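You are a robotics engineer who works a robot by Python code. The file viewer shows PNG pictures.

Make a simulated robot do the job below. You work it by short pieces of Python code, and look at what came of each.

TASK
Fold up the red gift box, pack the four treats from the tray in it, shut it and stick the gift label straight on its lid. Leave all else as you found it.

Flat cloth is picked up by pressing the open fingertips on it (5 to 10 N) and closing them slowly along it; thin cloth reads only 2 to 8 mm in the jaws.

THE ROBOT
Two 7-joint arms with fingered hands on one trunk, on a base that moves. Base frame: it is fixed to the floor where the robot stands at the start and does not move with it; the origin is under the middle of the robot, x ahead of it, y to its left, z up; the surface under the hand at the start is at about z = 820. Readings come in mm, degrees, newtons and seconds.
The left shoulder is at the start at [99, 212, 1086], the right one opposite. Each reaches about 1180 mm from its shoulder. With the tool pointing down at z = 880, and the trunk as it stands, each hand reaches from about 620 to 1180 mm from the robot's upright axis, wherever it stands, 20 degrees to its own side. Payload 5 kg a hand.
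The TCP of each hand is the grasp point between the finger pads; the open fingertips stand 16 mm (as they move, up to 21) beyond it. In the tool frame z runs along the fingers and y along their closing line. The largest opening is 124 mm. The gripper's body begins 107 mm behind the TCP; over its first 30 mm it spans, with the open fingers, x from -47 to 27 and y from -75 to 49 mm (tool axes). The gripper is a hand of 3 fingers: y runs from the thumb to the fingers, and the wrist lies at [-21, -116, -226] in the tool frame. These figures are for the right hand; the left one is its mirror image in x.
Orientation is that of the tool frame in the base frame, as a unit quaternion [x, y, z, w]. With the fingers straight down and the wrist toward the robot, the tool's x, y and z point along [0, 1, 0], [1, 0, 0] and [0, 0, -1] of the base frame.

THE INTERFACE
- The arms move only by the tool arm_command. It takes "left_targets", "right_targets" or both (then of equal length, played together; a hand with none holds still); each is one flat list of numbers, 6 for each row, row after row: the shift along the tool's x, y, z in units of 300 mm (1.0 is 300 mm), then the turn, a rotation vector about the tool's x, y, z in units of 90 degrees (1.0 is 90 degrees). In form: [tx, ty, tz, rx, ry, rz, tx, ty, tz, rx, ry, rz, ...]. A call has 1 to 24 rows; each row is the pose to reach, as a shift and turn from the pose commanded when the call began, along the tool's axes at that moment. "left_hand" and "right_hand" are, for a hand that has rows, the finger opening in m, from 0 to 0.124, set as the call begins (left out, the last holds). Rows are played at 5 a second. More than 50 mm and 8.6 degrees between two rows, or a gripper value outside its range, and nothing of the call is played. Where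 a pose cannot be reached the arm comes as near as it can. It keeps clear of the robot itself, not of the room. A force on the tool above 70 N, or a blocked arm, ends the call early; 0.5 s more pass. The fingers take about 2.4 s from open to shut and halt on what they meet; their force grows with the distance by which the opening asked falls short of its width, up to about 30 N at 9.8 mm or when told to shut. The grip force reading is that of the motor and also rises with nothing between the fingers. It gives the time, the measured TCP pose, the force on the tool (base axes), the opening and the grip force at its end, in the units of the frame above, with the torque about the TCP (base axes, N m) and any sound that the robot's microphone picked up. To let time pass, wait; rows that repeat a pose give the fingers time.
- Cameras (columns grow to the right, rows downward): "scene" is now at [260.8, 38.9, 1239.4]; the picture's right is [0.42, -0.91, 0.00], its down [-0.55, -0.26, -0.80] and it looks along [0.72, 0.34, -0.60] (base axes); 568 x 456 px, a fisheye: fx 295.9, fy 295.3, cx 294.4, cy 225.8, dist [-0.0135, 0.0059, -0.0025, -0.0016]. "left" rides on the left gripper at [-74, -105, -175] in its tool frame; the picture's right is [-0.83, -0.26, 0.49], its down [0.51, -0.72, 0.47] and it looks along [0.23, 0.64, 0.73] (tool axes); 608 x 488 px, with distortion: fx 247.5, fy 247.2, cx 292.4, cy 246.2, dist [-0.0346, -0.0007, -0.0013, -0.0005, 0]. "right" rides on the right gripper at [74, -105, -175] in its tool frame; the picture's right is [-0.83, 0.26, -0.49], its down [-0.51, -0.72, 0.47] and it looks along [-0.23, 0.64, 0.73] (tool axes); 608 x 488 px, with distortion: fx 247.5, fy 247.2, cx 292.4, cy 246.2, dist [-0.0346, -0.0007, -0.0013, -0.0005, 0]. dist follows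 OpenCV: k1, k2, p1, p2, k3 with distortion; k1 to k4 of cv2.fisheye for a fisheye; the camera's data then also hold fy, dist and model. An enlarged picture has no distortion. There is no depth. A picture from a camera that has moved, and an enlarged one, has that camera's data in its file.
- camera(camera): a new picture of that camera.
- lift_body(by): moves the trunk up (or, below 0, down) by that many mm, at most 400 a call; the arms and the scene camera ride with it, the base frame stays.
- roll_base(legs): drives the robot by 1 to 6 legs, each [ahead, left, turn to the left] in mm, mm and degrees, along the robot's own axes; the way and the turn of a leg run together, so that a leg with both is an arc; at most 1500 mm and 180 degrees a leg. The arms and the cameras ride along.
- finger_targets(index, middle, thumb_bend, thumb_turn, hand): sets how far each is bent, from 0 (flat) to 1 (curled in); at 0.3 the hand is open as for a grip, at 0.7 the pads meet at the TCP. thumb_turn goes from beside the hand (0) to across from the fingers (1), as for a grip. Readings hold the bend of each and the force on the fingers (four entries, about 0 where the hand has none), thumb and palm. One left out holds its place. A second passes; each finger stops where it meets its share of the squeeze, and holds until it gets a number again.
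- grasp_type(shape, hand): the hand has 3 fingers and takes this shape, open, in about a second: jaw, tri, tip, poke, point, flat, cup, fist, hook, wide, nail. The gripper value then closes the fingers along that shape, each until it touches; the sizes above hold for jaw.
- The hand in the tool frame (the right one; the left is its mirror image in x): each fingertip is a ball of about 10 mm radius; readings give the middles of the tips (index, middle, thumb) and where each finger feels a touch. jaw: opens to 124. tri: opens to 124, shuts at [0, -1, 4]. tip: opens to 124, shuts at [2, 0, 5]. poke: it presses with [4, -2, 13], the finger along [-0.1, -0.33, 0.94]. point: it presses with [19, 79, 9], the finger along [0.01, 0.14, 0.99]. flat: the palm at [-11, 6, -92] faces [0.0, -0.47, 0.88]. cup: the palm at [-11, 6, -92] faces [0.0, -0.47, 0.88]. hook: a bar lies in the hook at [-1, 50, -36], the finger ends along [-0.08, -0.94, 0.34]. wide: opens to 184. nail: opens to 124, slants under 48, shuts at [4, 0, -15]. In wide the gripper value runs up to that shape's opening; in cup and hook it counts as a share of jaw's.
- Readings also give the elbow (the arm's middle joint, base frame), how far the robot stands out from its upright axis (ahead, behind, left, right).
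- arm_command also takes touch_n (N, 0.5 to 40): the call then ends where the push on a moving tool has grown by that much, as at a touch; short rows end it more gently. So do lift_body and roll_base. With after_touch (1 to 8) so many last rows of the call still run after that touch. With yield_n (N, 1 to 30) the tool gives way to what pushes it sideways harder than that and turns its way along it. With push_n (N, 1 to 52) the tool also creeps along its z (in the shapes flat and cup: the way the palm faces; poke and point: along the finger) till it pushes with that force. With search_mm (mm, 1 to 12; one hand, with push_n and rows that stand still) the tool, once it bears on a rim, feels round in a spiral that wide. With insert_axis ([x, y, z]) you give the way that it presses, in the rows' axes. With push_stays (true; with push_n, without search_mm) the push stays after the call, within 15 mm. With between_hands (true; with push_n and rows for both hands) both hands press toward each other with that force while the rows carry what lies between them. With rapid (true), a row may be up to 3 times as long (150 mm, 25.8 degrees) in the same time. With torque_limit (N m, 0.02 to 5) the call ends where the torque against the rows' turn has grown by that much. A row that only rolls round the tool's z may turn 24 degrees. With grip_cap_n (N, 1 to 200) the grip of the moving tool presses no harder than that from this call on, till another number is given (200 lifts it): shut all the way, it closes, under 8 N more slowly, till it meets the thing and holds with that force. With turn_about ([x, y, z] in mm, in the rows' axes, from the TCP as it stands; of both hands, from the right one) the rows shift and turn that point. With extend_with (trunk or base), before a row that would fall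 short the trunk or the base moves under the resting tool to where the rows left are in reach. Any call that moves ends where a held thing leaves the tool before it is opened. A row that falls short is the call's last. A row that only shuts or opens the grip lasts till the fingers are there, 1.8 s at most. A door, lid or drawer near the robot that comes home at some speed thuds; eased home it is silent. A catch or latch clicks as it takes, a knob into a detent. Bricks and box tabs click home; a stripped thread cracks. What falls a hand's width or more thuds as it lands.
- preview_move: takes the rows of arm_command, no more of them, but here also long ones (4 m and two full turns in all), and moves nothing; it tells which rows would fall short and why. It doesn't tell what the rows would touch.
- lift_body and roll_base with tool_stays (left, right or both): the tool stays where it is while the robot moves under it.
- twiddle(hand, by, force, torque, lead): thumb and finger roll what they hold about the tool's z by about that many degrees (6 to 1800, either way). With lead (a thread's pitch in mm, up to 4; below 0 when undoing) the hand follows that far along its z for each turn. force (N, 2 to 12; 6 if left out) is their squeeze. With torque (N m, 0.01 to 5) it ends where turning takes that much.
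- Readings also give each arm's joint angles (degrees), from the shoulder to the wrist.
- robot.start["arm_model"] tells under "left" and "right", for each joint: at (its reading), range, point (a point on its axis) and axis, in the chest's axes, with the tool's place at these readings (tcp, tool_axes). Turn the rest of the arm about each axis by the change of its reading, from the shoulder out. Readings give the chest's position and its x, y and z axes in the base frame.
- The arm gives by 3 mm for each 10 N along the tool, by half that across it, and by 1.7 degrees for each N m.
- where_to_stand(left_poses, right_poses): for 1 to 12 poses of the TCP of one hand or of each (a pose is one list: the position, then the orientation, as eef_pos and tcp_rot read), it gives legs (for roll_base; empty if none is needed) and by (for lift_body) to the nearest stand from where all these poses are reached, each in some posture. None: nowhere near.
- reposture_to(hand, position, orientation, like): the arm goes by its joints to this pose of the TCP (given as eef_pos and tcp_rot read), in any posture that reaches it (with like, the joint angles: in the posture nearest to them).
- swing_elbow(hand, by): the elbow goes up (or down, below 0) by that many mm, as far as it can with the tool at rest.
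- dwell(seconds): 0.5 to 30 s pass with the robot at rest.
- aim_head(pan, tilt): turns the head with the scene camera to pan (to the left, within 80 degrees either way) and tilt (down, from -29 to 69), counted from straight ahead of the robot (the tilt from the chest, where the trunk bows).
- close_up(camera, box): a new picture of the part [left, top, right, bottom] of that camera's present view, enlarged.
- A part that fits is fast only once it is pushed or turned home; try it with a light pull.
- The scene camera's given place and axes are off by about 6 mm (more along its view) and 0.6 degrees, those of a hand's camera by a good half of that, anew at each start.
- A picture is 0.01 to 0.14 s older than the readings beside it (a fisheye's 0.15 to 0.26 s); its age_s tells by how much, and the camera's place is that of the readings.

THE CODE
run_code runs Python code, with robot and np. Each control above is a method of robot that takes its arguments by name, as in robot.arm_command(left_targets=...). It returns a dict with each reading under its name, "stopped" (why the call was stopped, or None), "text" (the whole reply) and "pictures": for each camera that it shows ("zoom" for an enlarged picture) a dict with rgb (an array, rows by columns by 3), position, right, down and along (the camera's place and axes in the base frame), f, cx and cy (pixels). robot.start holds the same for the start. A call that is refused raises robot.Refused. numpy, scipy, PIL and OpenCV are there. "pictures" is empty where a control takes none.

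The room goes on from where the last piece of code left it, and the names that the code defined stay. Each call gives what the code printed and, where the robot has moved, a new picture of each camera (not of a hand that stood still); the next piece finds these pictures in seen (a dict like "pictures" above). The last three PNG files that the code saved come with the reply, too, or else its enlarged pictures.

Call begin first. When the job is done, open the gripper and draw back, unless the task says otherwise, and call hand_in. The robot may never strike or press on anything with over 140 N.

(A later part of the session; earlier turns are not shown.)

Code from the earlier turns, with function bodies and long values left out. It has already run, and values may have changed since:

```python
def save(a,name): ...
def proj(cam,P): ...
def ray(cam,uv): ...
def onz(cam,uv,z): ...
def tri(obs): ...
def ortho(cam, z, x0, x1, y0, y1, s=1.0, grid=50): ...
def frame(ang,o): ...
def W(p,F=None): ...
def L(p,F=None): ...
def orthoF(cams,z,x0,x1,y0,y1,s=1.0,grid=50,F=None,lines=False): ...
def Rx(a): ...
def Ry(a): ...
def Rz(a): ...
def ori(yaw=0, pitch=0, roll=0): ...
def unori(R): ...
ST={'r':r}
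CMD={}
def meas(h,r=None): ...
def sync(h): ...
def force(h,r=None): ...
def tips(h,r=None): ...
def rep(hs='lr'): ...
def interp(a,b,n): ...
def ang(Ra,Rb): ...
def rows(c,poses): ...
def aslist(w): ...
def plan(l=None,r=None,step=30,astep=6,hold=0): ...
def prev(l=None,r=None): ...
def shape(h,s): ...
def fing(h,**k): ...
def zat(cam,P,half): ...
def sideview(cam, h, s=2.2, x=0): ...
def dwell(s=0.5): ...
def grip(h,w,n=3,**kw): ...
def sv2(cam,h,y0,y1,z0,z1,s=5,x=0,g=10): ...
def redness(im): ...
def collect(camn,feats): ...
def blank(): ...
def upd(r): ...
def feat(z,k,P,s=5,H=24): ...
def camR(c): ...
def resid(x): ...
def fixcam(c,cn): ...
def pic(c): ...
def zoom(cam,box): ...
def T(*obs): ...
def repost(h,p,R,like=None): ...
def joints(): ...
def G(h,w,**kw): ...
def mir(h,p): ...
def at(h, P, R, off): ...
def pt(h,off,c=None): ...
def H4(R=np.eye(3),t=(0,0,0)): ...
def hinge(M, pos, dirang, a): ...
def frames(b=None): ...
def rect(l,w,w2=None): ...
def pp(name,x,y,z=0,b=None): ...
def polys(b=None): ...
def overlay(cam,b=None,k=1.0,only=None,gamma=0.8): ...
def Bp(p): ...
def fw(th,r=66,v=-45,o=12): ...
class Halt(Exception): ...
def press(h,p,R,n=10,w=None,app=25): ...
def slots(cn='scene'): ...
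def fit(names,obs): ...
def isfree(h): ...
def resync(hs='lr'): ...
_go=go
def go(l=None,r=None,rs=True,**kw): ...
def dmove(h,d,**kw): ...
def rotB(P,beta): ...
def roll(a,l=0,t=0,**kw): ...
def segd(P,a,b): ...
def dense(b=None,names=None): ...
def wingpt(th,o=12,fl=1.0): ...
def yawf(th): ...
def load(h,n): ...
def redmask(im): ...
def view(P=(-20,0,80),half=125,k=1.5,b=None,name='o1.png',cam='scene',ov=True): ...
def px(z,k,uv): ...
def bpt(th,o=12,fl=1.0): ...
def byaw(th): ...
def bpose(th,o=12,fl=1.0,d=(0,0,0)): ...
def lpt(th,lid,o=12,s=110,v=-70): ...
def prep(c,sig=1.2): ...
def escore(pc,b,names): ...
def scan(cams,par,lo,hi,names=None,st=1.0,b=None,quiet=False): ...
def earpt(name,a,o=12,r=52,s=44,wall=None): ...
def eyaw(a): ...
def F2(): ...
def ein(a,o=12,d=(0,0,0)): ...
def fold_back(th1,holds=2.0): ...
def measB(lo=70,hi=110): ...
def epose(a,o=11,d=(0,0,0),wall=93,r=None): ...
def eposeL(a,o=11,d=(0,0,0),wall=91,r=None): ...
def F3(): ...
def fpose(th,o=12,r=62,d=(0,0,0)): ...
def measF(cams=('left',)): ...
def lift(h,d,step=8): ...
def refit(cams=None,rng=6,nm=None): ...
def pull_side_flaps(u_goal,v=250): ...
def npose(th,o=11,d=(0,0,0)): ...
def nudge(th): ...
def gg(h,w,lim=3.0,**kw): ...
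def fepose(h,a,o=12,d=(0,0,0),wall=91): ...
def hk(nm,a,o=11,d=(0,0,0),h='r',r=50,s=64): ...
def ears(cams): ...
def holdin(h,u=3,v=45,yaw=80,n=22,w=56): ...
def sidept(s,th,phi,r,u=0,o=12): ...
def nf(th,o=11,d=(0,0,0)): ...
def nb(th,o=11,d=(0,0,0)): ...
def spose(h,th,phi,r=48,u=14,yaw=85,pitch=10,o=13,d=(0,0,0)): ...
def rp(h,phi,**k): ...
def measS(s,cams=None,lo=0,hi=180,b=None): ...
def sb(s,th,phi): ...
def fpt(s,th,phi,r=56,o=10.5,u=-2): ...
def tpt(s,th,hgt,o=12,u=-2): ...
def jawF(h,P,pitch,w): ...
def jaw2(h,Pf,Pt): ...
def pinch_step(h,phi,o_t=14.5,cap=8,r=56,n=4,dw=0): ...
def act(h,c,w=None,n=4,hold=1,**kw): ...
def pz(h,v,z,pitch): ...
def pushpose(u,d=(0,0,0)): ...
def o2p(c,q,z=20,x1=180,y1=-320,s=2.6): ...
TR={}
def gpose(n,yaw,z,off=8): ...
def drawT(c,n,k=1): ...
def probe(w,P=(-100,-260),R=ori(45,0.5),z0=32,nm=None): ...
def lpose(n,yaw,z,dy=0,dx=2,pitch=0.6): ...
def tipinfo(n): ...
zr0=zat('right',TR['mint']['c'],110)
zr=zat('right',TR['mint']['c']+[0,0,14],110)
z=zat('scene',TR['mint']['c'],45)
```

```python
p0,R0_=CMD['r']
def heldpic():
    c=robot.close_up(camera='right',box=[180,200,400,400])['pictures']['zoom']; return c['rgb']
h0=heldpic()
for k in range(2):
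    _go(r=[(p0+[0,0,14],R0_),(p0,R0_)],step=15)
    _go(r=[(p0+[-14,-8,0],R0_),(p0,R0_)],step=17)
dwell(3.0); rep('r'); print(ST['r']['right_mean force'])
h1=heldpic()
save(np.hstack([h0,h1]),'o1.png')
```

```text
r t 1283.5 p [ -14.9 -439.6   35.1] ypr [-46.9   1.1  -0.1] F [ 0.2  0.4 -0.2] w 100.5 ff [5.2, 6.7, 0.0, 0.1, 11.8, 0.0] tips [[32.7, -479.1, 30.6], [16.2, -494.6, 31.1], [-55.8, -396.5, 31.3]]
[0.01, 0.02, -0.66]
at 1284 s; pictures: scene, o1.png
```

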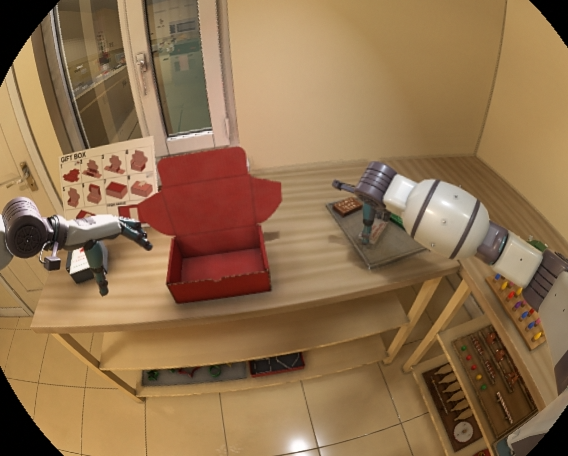

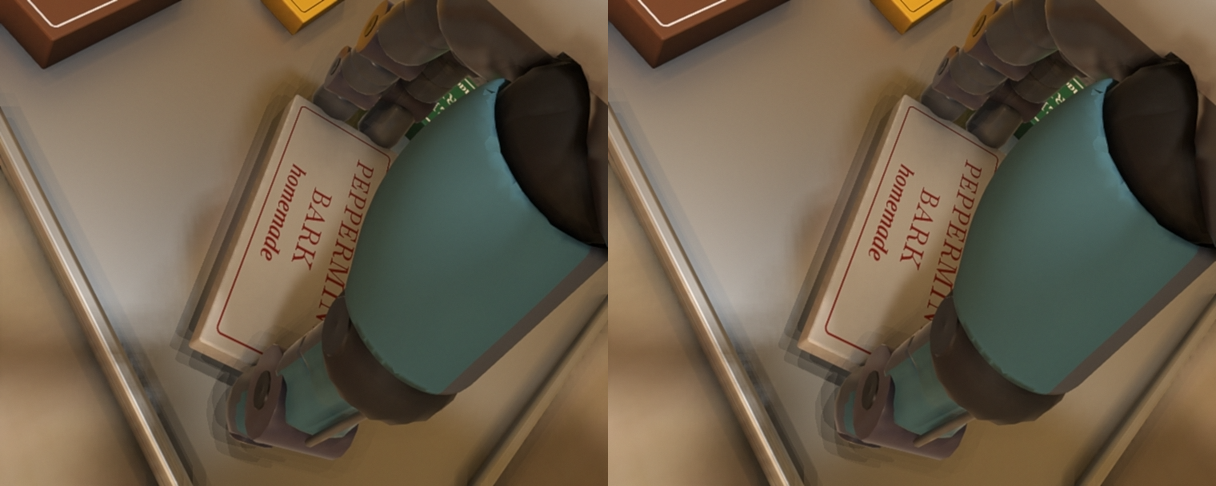

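```python
PT=1.2
path=[(p0+[0,0,18],R0_),(np.array([-45,-400,55.]),ori(0,PT)),(np.array([-70,-300,55.]),ori(60,PT)),(np.array([-75,-235,100.]),ori(80,PT)),(np.array([-75,-200,125.]),ori(85,PT)),(Bp([0,0,125]),ori(88,PT))]
print(prev(r=path))
G('r',path,step=11,astep=4); dwell(0.5); rep('r')
view(P=Bp([0,0,120]),half=110,ov=False); save(heldpic(),'o2.png')
```

```text
every row is in reach
right fingertips at the last pose, as now bent (base frame): [[768.0, 120.0, 939.0], [791.0, 126.0, 940.0], [808.0, 5.0, 940.0]]
r t 1297.3 p [-71.5  14.7 124.4] ypr [88.1  0.8 -0.2] F [-0.5 -0.3 -0.7] w 101.4 ff [4.8, 6.2, 0.1, 0.1, 11.1, 0.0] tips [[-77.3, 75.7, 119.6], [-54.6, 75.5, 120.1], [-73.5, -44.0, 119.9]]
at 1297 s; pictures: scene, right, o1.png, o2.png
```

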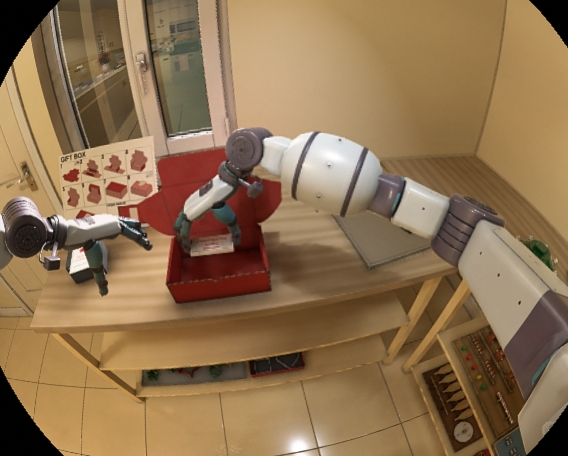

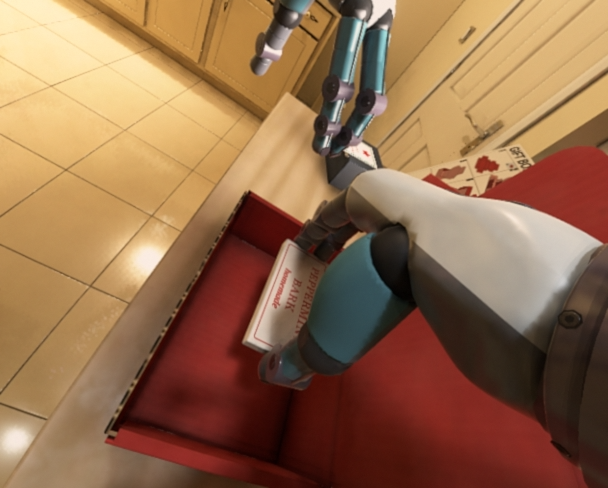

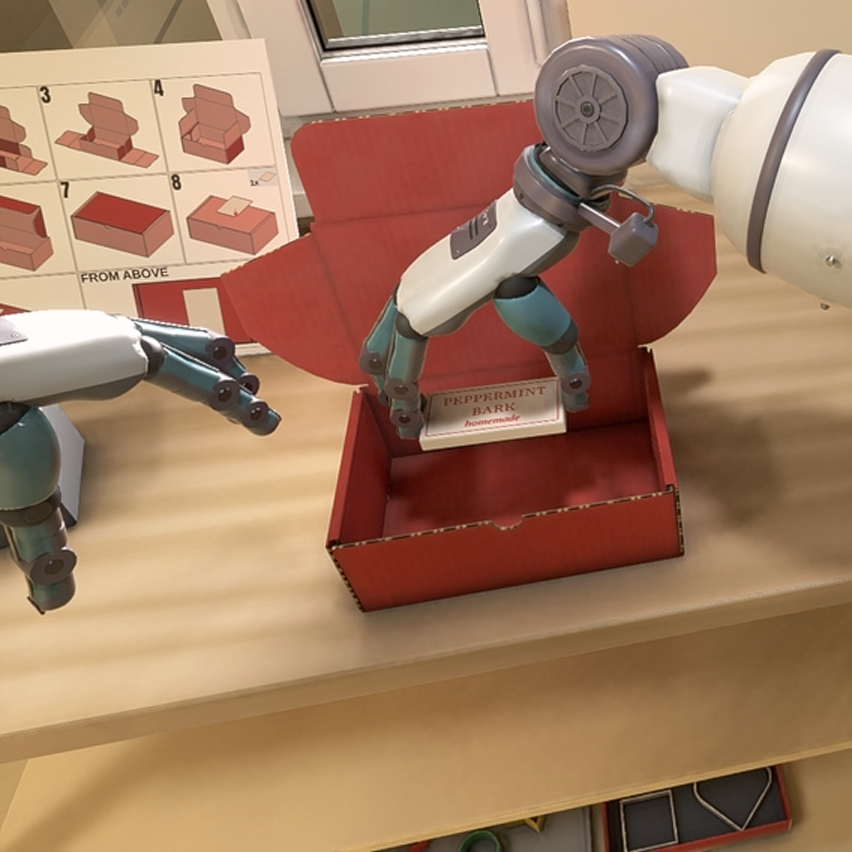

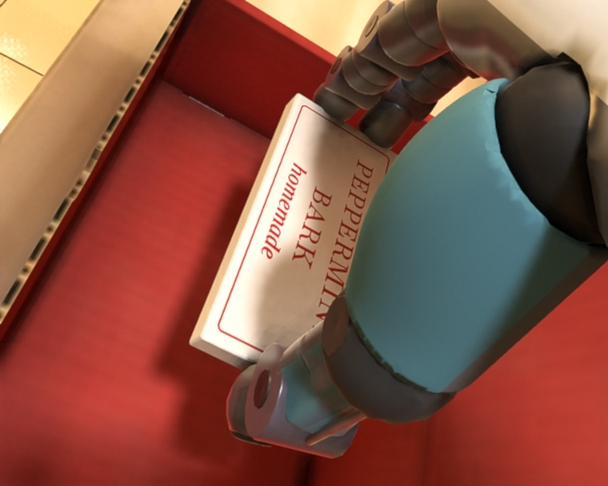

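```python
res=G('r',(Bp([0,0,32]),ori(88,PT)),step=5,touch_n=2.5); rep('r')
if not res['stopped']:
    res=dmove('r',[0,0,-20],step=2,touch_n=1.5); rep('r')
view(P=Bp([0,0,120]),half=110,ov=True,only=None) if False else view(P=Bp([0,0,120]),half=110)
```

```text
r t 1301.6 p [-70.6  14.9  31.4] ypr [88.2  0.8 -0.2] F [-0.4  0.8 -1.3] w 101.4 ff [4.8, 6.2, 0.0, 0.1, 11.1, 0.1] tips [[-76.5, 75.9, 26.6], [-53.8, 75.8, 27.1], [-72.5, -43.8, 26.9]]
  >> stopped in row 8 (right hand): the force on the tool changed by as much as was asked; the commanded pose now lies on the row's line, as far along as the tool got
r t 1303.8 p [-70.3  13.2  18.3] ypr [88.2  0.8 -0.2] F [ 0.1 -0.3  0.2] w 101.1 ff [4.8, 7.0, 0.0, 0.1, 11.8, 0.0] tips [[-76.2, 74.2, 13.5], [-53.5, 74.0, 14.0], [-72.2, -45.5, 13.8]]
at 1304 s; pictures: scene, right, o1.png
```

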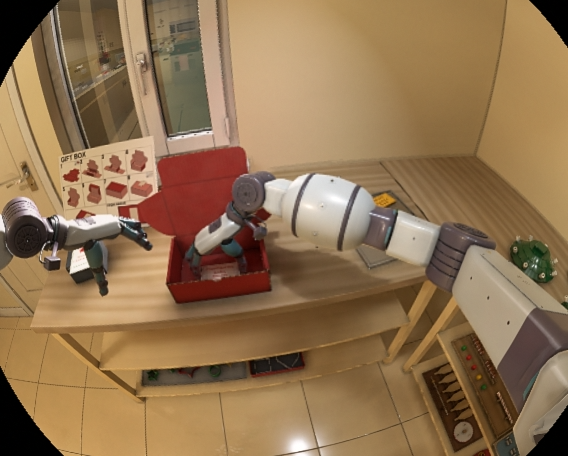

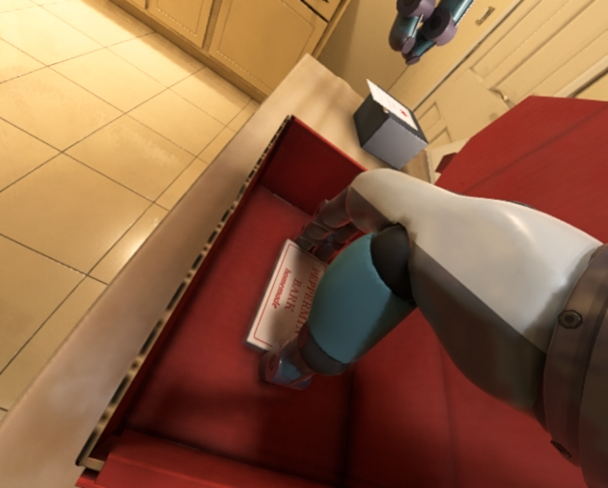

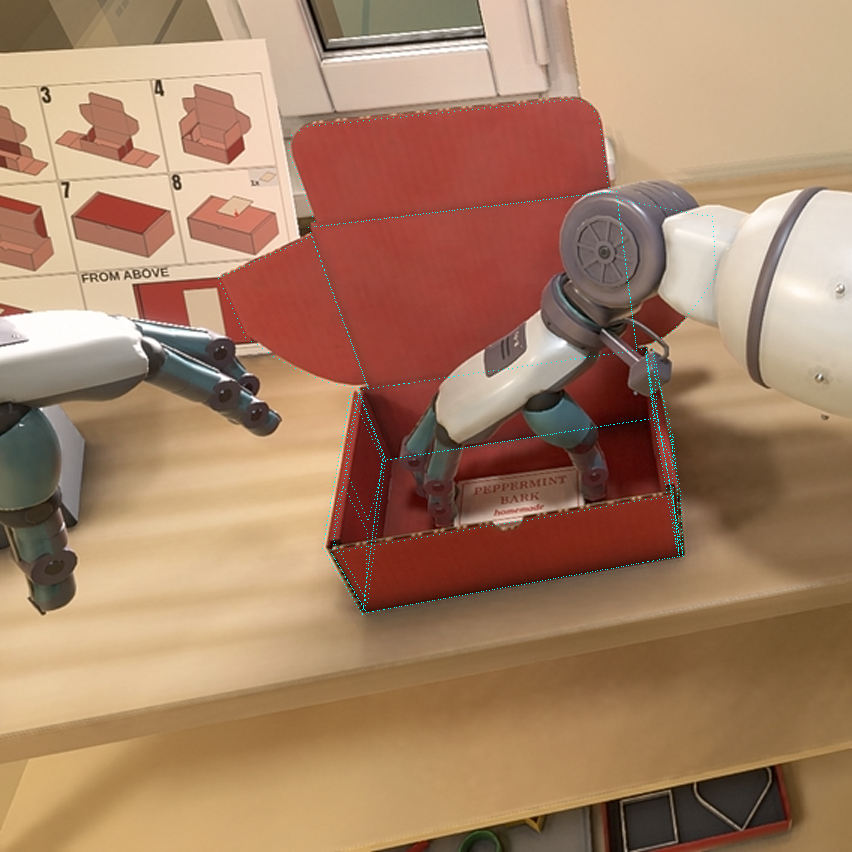

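```python
grip('r',116,n=5); rep('r')
lift('r',[0,0,15],step=5); G('r',(Bp([0,0,130]),ori(88,PT)),step=15)
view(P=Bp([0,0,60]),half=80,ov=False,k=1,name='o3.png')
G('r',[(np.array([-75,-200,135.]),ori(80,PT)),(np.array([-30,-450,110.]),ori(35,PT)),lpose('short',24.9,85,dx=2,pitch=PT),lpose('short',24.9,50,dx=2,pitch=PT)],rh=110); dwell(0.5); tipinfo('short')
z=zat('scene',TR['short']['c'],45); save(drawT(z,'short'),'o2.png')
zr=zat('right',TR['short']['c'],110); save(drawT(zr,'short'),'o1.png')
```

```text
r t 1305.7 p [-70.3  13.2  18.3] ypr [88.2  0.8 -0.2] F [ 0.2  0.6 -1. ] w 116.4 ff [0.0, 0.1, 0.0, 0.0, 0.0, 0.1] tips [[-76.6, 81.6, 14.6], [-51.4, 80.4, 14.4], [-72.6, -55.6, 14.6]]
along [-66.4 -64.9  65.7] across [-11.3  13.5  -4. ] z [39.9 41.9 41. ] half 46.3021433115122
at 1315 s; pictures: scene, right, o3.png, o2.png, o1.png
```

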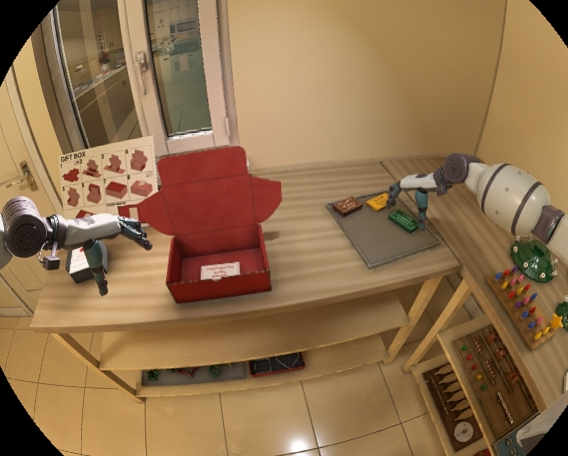

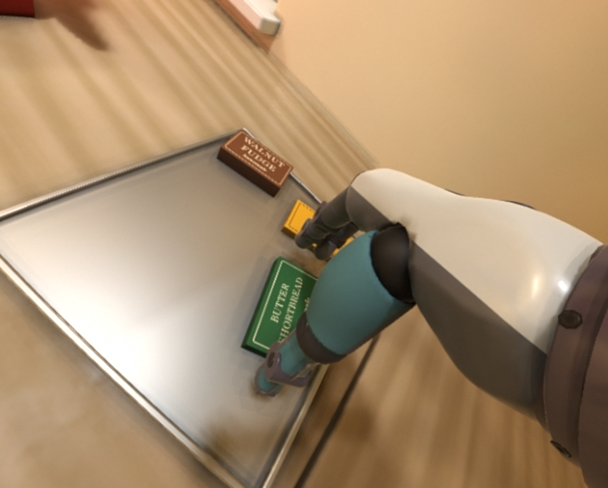

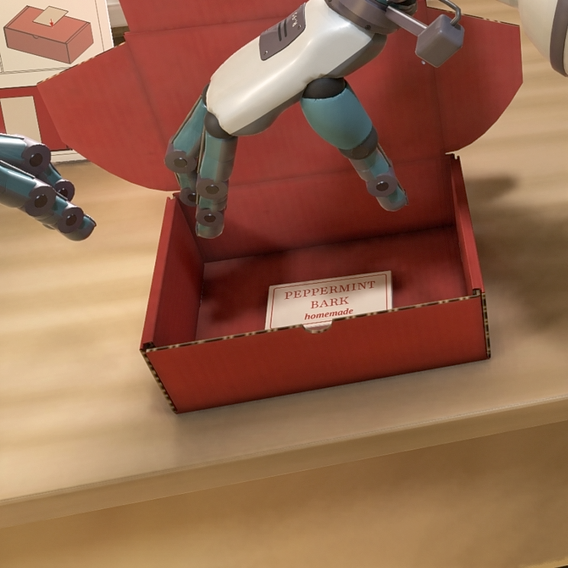

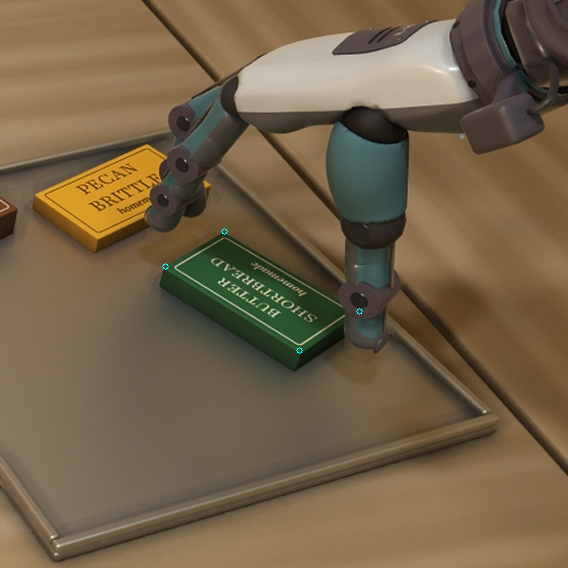

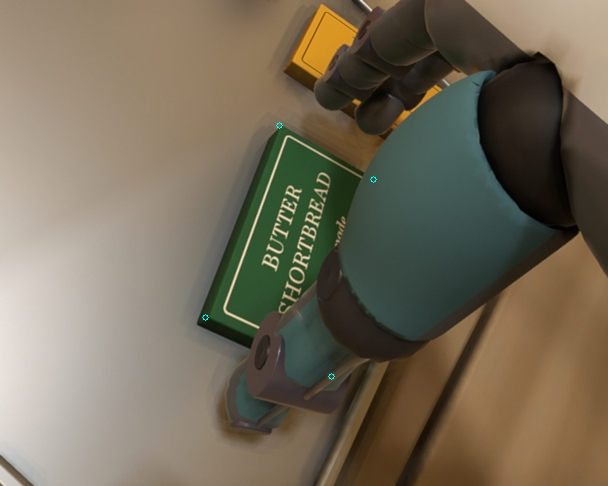

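```python
def pick(n,yaw,dy=0,dx=1,w=None,down=3.0,cap=12):
    G('r',lpose(n,yaw,34,dy=dy,dx=dx,pitch=PT),step=4,touch_n=2.5); tipinfo(n)
    res=dmove('r',[0,0,-20],step=2,touch_n=1.5); tipinfo(n)
    assert tips('r')[:,2].max()<20.5, 'too high'
    dmove('r',[0,0,-down],step=1.5,hold=2); rep('r')
    grip('r',TR[n]['l']-25,n=8,grip_cap_n=cap); rep('r'); tipinfo(n)
    h0=heldpic()
    lift('r',[0,0,14],step=3); p0,R=CMD['r']
    _go(r=[(p0+[0,0,14],R),(p0,R)],step=15); dwell(1.5); rep('r'); print(ST['r']['right_mean force'])
    save(np.hstack([h0,heldpic()]),'o1.png')
pick('short',24.9)
```

```text
resync r [-0.8  1.6 -4.6] 0.6
along [-65.3 -64.   66.7] across [-8.8 15.9 -0.4] z [29.  31.3 29.8] half 46.3021433115122
  >> stopped in row 10 (right hand): the force on the tool changed by as much as was asked; the commanded pose now lies on the row's line, as far along as the tool got
along [-58.2 -60.3  58.1] across [-10.3  13.6  -1.2] z [16.2 17.4 14.3] half 46.3021433115122
r t 1320.0 p [   8.3 -562.9   20.2] ypr [25.2  1.5 -0.3] F [-1.6 -0.4  5.4] w 111.8 ff [0.0, 2.9, 0.1, 0.0, 2.7, 0.0] tips [[63.4, -527.7, 17.3], [73.1, -548.6, 16.7], [-53.9, -591.0, 14.9]]
r t 1321.8 p [   7.4 -561.9   21. ] ypr [25.1  0.7 -0.2] F [-1.2 -1.2  7.7] w 89.6 ff [6.3, 4.8, 0.1, 0.0, 16.4, 0.0] tips [[51.1, -532.5, 16.2], [62.6, -553.8, 16.2], [-45.5, -586.5, 17.6]]
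along [-50.2 -51.7  60.1] across [-10.4  13.7  -2.1] z [16.2 16.2 17.6] half 46.3021433115122
r t 1325.8 p [   6.8 -562.    34.1] ypr [25.1  1.4 -0.3] F [ 1.  -0.4 -1.1] w 87.4 ff [7.2, 4.9, 0.0, 0.1, 12.1, 0.1] tips [[51.7, -532.1, 30.3], [62.1, -553.8, 30.0], [-44.4, -586.0, 29.2]]
[0.16, -0.03, -0.47]
at 1326 s; pictures: scene, right, o1.png
```

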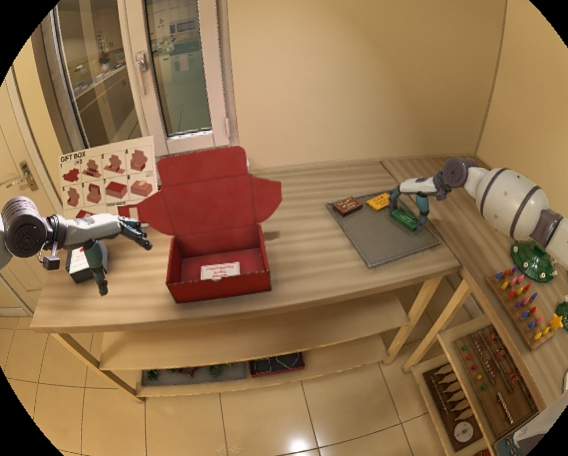

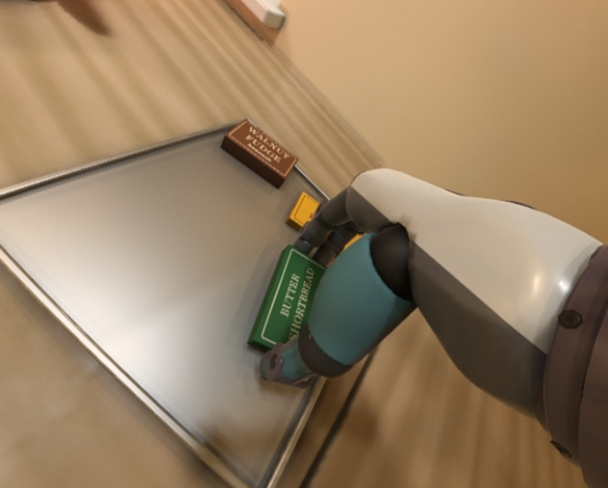

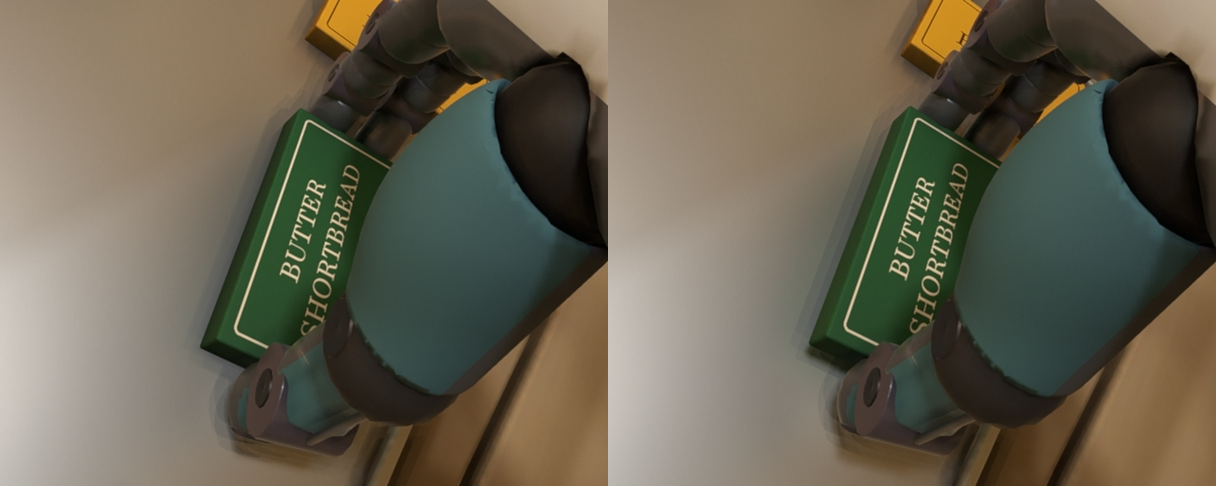

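```python
def carry(zland,via=[],dv=0,du=0,wopen=110):
    p0,R=CMD['r']
    path=[(np.array([p0[0],p0[1],56]),R)]+via+[(np.array([-70,-300,56.]),ori(60,PT)),(np.array([-75,-235,100.]),ori(80,PT)),(np.array([-75,-200,125.]),ori(85,PT)),(Bp([du,dv,125]),ori(88,PT))]
    t=prev(r=path); print(t[:60])
    G('r',path,step=12,astep=4); rep('r')
    res=G('r',(Bp([du,dv,zland+12]),ori(88,PT)),step=5,touch_n=2.5)
    if not res['stopped']:
        res=dmove('r',[0,0,-20],step=2,touch_n=1.5)
    rep('r')
    view(P=Bp([0,0,60]),half=80,ov=False,k=1,name='o3.png')
carry(28,via=[(np.array([-40,-430,56.]),ori(45,PT))])
```

```text
every row is in reach
right fingertips at the last pose, as 
r t 1338.3 p [-69.9  13.5 122.9] ypr [87.8  1.2 -0.4] F [-0.4 -0.2  0.4] w 90.2 ff [7.1, 4.3, 0.0, 0.1, 11.3, 0.0] tips [[-76.2, 65.6, 118.8], [-52.2, 66.3, 118.8], [-71.2, -44.0, 118.9]]
  >> stopped in row 7 (right hand): the force on the tool changed by as much as was asked; the commanded pose now lies on the row's line, as far along as the tool got
r t 1344.0 p [-70.   15.3  29.4] ypr [88.1  1.4 -0.5] F [-0.4  1.1  0.7] w 88.3 ff [7.9, 4.5, 0.0, 0.0, 11.9, 0.1] tips [[-76.5, 67.5, 25.5], [-53.8, 68.4, 26.0], [-72.0, -42.1, 24.3]]
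at 1344 s; pictures: scene, right, o3.png
```

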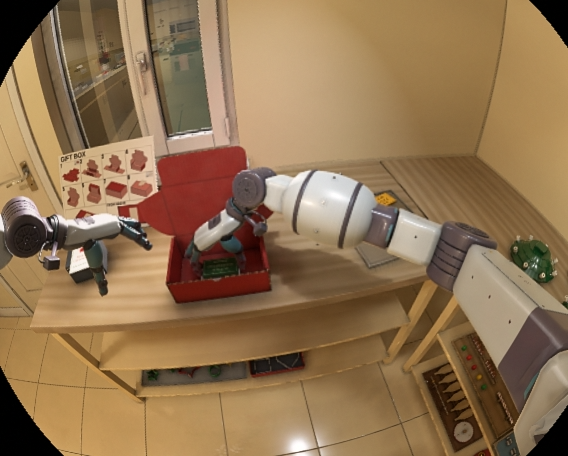

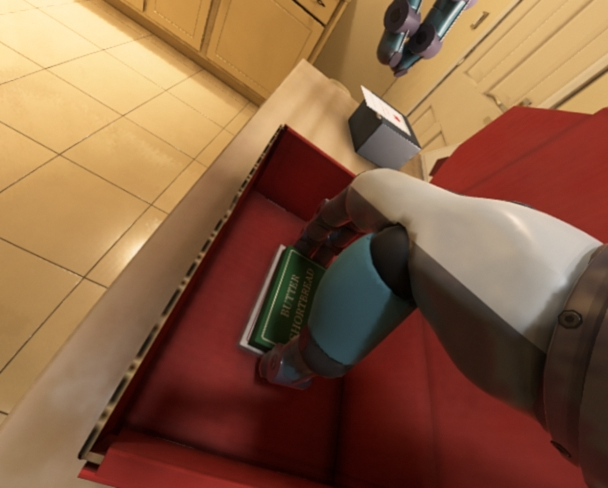

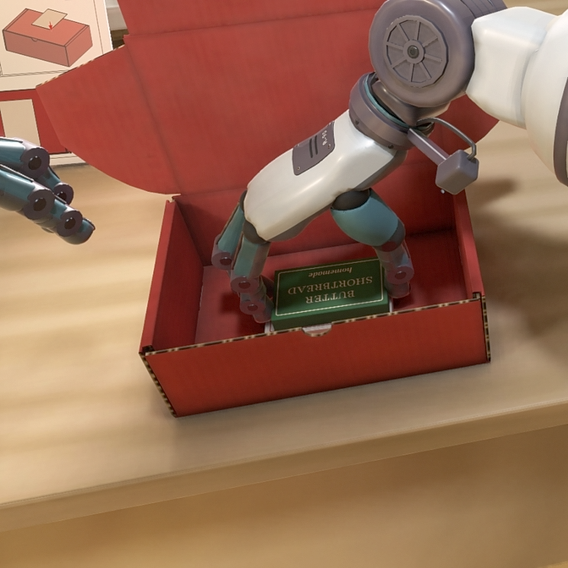

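```python
def release(w=110):
    grip('r',w,n=5); rep('r')
    lift('r',[0,0,15],step=5); p=CMD['r'][0]; G('r',(np.array([p[0],p[1],135]),CMD['r'][1]),step=15)
    view(P=Bp([0,0,60]),half=80,ov=False,k=1,name='o3.png')
release()
G('r',[(np.array([-75,-200,135.]),ori(80,PT)),(np.array([30,-450,110.]),ori(30,PT)),lpose('pecan',21.1,85,dx=14,pitch=PT),lpose('pecan',21.1,48,dx=14,pitch=PT)],rh=66); dwell(0.5); tipinfo('pecan')
z=zat('scene',TR['pecan']['c'],45); save(drawT(z,'pecan'),'o2.png')
zr=zat('right',TR['pecan']['c'],110); save(drawT(zr,'pecan'),'o1.png')
```

```text
r t 1346.1 p [-70.   15.2  29.2] ypr [87.9  1.4 -0.5] F [-0.7  0.2 -0.6] w 108.8 ff [0.1, 0.0, 0.0, 0.0, 0.1, 0.1] tips [[-75.9, 80.0, 25.8], [-52.5, 79.2, 26.0], [-72.2, -50.0, 24.1]]
along [-21.8   2.8 -13.1] across [ 41.6  41.7 -43.9] z [42.5 42.8 43.7] half 49.36556549605122
at 1355 s; pictures: scene, right, o3.png, o2.png, o1.png
```

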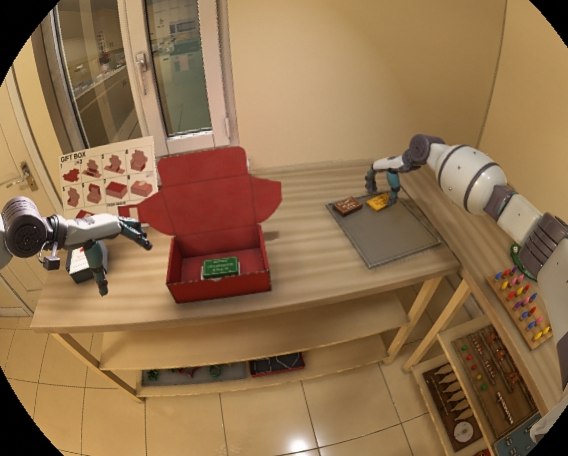

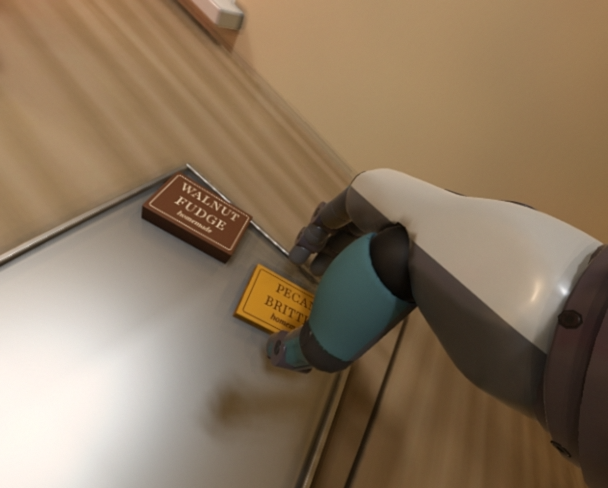

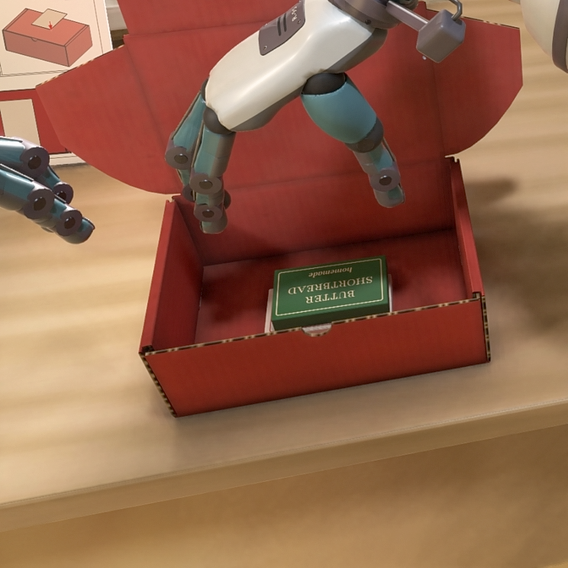

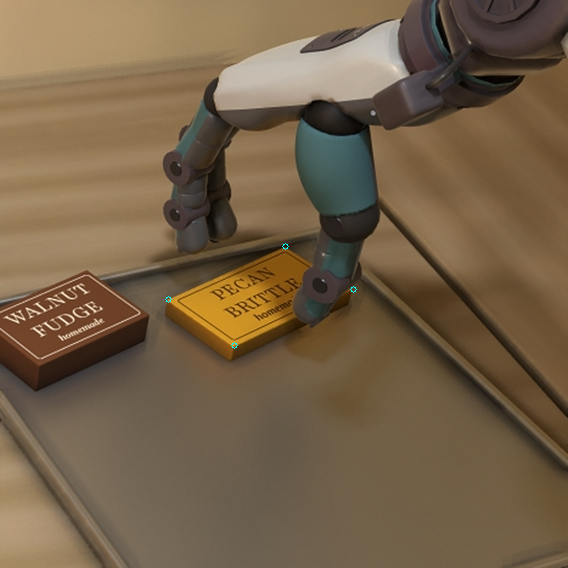

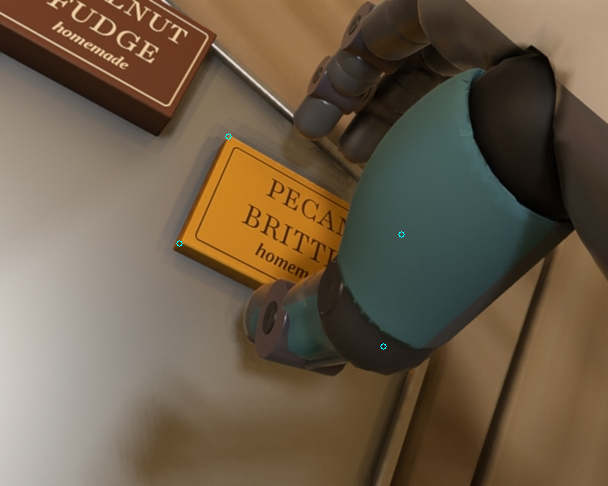

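```python
G('r',lpose('pecan',21.1,36,dx=14,dy=-2.5,pitch=PT),step=4,touch_n=2.5); tipinfo('pecan')
res=dmove('r',[0,0,-20],step=2,touch_n=1.5); tipinfo('pecan'); rep('r')
grip('r',30,n=8,grip_cap_n=8); rep('r'); tipinfo('pecan')
save(heldpic(),'o1.png')
```

```text
along [-21.    3.6 -12.3] across [ 41.3  41.4 -44.2] z [30.8 31.1 32. ] half 49.36556549605122
  >> stopped in row 9 (right hand): the force on the tool changed by as much as was asked; the commanded pose now lies on the row's line, as far along as the tool got
along [-20.7   3.9 -11.9] across [ 38.7  38.7 -48.2] z [18.3 18.6 19.2] half 49.36556549605122
r t 1358.2 p [ 113.7 -521.9   23.2] ypr [21.2  0.8 -0. ] F [0.2 1.2 0.3] w 65.8 ff [0.0, 0.0, 0.0, 0.1, 0.3, 0.0] tips [[150.7, -498.6, 18.3], [159.6, -521.5, 18.6], [72.8, -538.0, 19.2]]
r t 1360.5 p [ 113.8 -521.8   23.4] ypr [21.2  0.8 -0.1] F [ 0.1 -0.4  0.4] w 50.5 ff [4.5, 2.7, 0.0, 0.0, 7.6, 0.0] tips [[141.7, -501.4, 18.3], [152.5, -523.3, 19.1], [79.4, -535.6, 19.8]]
along [-21.3   3.1 -11.8] across [ 29.2  31.4 -41.3] z [18.3 19.1 19.8] half 49.36556549605122
at 1361 s; pictures: scene, right, o1.png
```

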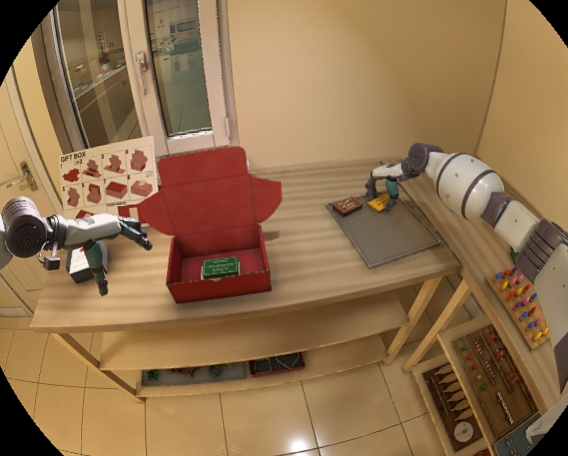

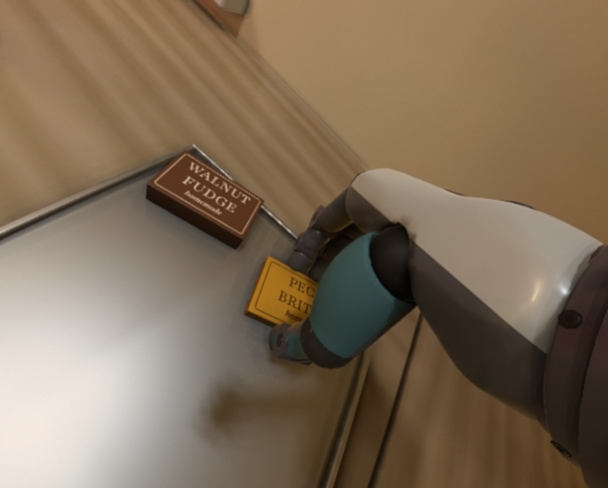

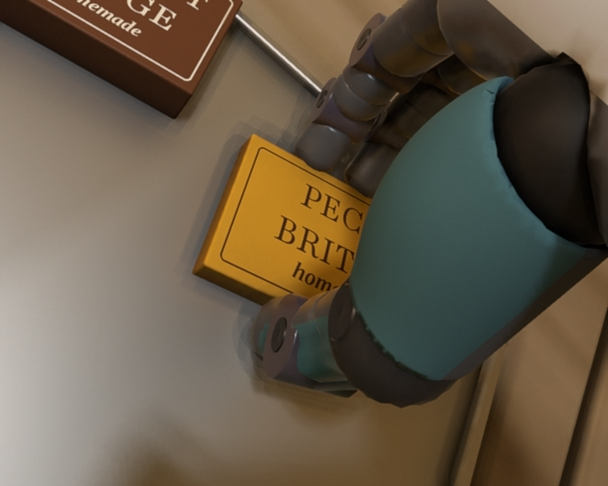

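```python
p0,R=CMD['r']
G('r',[(p0+[0,0,2],R),(np.array([60,-520,p0[2]+2]),ori(30,PT)),(np.array([-10,-510,p0[2]+2]),ori(75,PT)),(np.array([-10,-510,p0[2]]),ori(75,PT))],step=8,astep=4); rep('r')
pm,Rm=meas('r'); cpec=pm-12.5*Rm[:,0]-1*Rm[:,1]
grip('r',74,n=5); lift('r',[0,0,40],step=10)
TR['pecan'].update(c=np.array([cpec[0],cpec[1],18.5]),a=-15.)
G('r',[(CMD['r'][0]+[0,0,20],ori(75,PT)),lpose('pecan',-15,80,dx=1,pitch=PT),lpose('pecan',-15,55,dx=1,pitch=PT)],rh=116); dwell(0.5); tipinfo('pecan')
z=zat('scene',TR['pecan']['c'],45); save(drawT(z,'pecan'),'o2.png')
zr=zat('right',TR['pecan']['c'],110); save(drawT(zr,'pecan'),'o1.png')
```

```text
r t 1365.2 p [ -10.1 -509.4   22.4] ypr [74.8  1.  -0.4] F [0.7 0.1 1.7] w 50.4 ff [4.5, 2.8, 0.0, 0.0, 8.8, 0.0] tips [[-9.9, -474.7, 17.3], [14.2, -479.1, 18.3], [-19.3, -545.2, 18.6]]
along [ 68.1  68.3 -67.1] across [ 12.1 -12.4   4.7] z [50.3 51.  49.4] half 49.36556549605122
at 1373 s; pictures: scene, right, o2.png, o1.png
```

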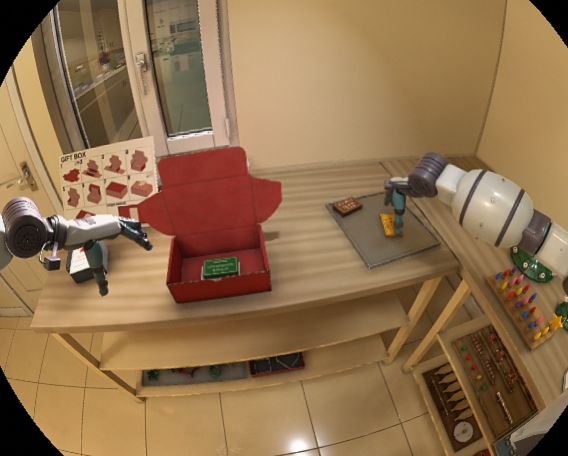

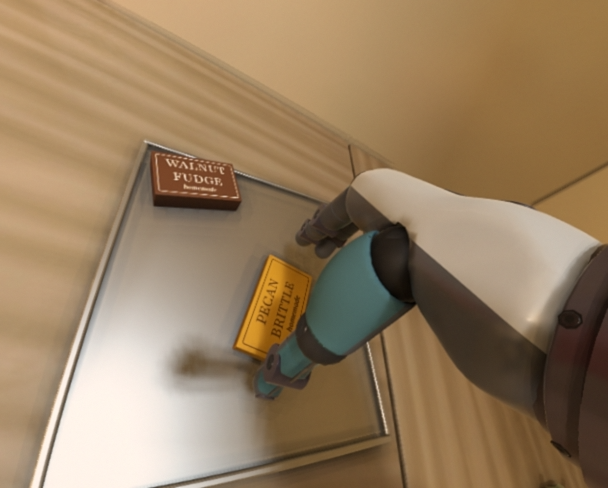

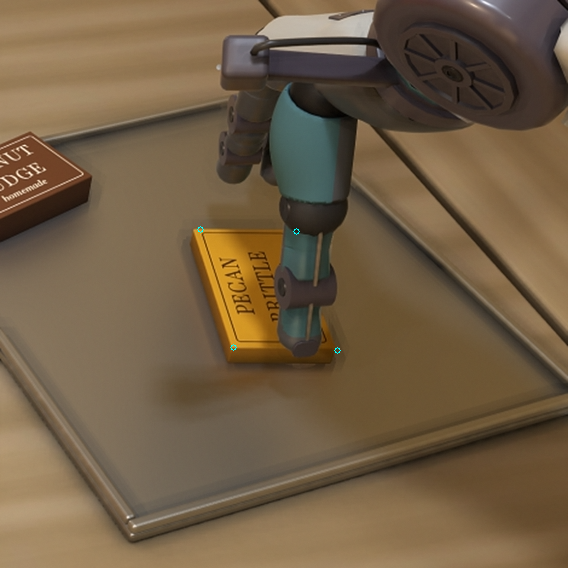

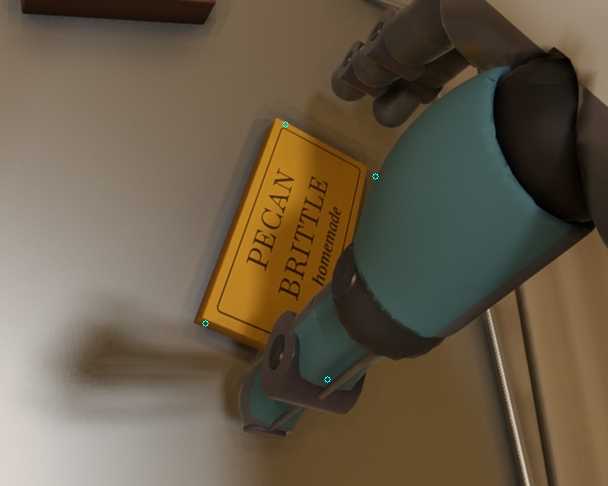

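```python
TR['pecan']['c']+=np.array([1.5,3,0])
pick('pecan',-15,dx=0)
```

```text
along [ 67.8  68.  -67.4] across [ 10.3 -14.2   2.9] z [29.2 29.9 28.3] half 49.36556549605122
  >> stopped in row 8 (right hand): the force on the tool changed by as much as was asked; the commanded pose now lies on the row's line, as far along as the tool got
along [ 66.9  67.1 -69.7] across [  8.9 -15.6   0.6] z [17.7 18.4 16.6] half 49.36556549605122
r t 1378.0 p [   5.8 -510.4   20.5] ypr [-15.4   1.3  -0. ] F [-0.6 -0.6  3.7] w 116.7 ff [0.1, 1.9, 0.1, 0.0, 2.1, 0.0] tips [[73.1, -519.8, 16.9], [67.0, -544.6, 17.5], [-60.9, -492.1, 15.7]]
r t 1379.8 p [   3.9 -510.3   20.4] ypr [-15.1   1.1   0.1] F [-0.7  0.1  5.5] w 96.6 ff [6.1, 5.4, 0.1, 0.0, 12.8, 0.1] tips [[56.3, -515.2, 16.4], [51.3, -538.6, 16.1], [-56.6, -494.9, 15.3]]
along [ 52.5  53.6 -61.9] across [  9.3 -14.6  -0.3] z [16.4 16.1 15.3] half 49.36556549605122
r t 1383.7 p [   5.  -510.5   34.3] ypr [-15.2   1.2   0.1] F [-0.6 -0.5 -0.3] w 96.6 ff [6.7, 4.0, 0.1, 0.0, 10.7, 0.0] tips [[58.1, -517.1, 29.9], [53.3, -539.6, 30.2], [-56.0, -494.9, 29.7]]
[0.11, -0.02, -0.57]
at 1384 s; pictures: scene, right, o1.png
```

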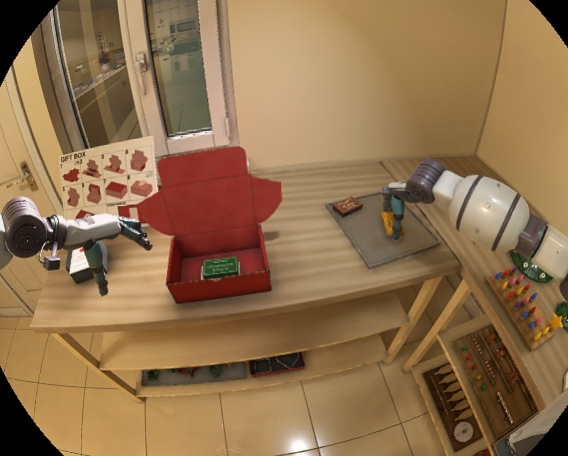

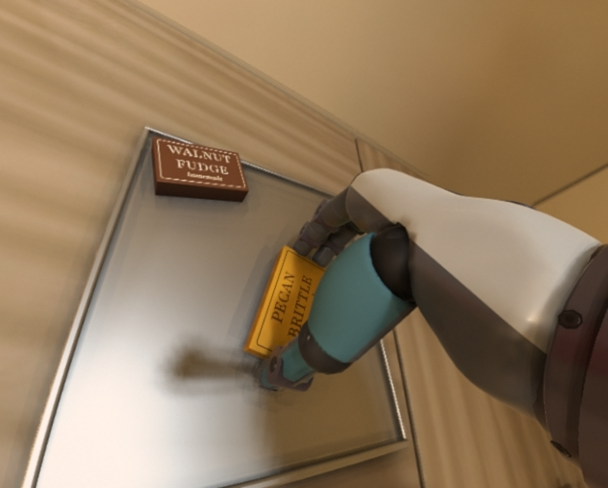

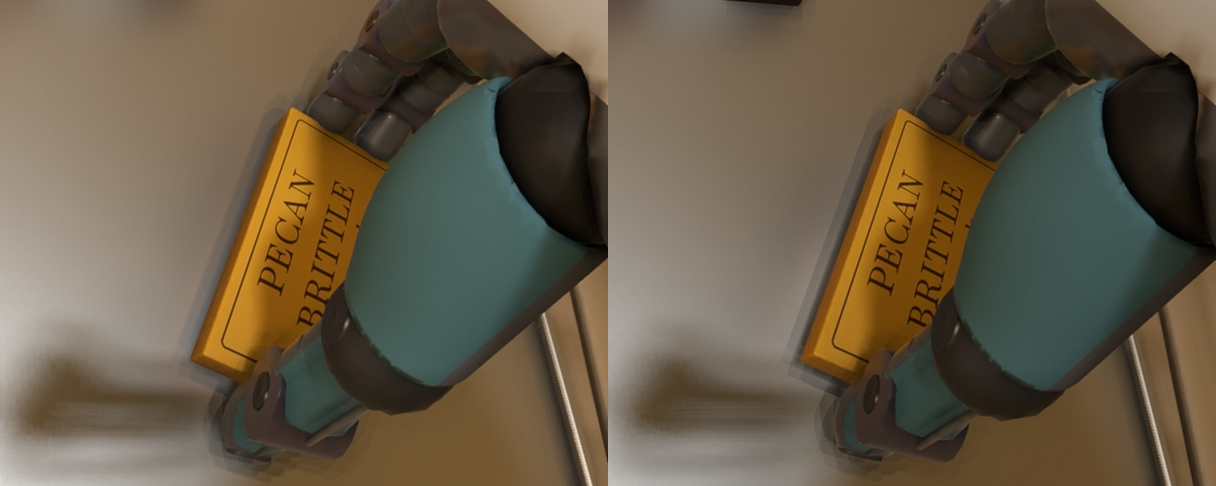

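```python
carry(47,via=[(np.array([-40,-430,56.]),ori(20,PT))],dv=2)
zl=meas('r')[0][2]
assert 40<zl<52
release(116)
G('r',[(np.array([-75,-200,135.]),ori(80,PT)),(np.array([30,-380,110.]),ori(30,PT)),lpose('walnut',21.6,85,dx=14,dy=-2,pitch=PT),lpose('walnut',21.6,52,dx=14,dy=-2,pitch=PT)],rh=66); dwell(0.5); tipinfo('walnut')
z=zat('scene',TR['walnut']['c'],45); save(drawT(z,'walnut'),'o2.png')
zr=zat('right',TR['walnut']['c'],110); save(drawT(zr,'walnut'),'o1.png')
```

```text
every row is in reach
right fingertips at the last pose, as 
r t 1395.7 p [-68.9  18.5 123.6] ypr [88.1  1.3  0.1] F [-0.6  0.5 -0.2] w 96.4 ff [7.0, 3.6, 0.0, 0.1, 10.6, 0.0] tips [[-74.9, 70.4, 119.9], [-52.3, 71.2, 119.9], [-70.1, -44.4, 118.9]]
  >> stopped in row 9 (right hand): the force on the tool changed by as much as was asked; the commanded pose now lies on the row's line, as far along as the tool got
r t 1401.3 p [-69.5  18.7  43.5] ypr [88.1  0.9 -0. ] F [ 0.2 -0.7  0.3] w 94.3 ff [7.2, 4.2, 0.0, 0.0, 11.4, 0.0] tips [[-75.4, 70.6, 39.4], [-51.7, 70.9, 40.5], [-72.3, -44.1, 39.9]]
r t 1403.5 p [-69.4  18.7  43.4] ypr [88.1  0.8  0. ] F [ 0.   0.1 -0.3] w 114.3 ff [0.1, 0.0, 0.0, 0.1, 0.0, 0.0] tips [[-76.5, 87.5, 39.8], [-51.4, 84.7, 40.0], [-71.5, -50.2, 39.7]]
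along [-20.1   1.9 -12.7] across [ 39.6  40.6 -46.3] z [46.1 47.  45.1] half 42.12841770619805
at 1411 s; pictures: scene, right, o3.png, o2.png, o1.png
```

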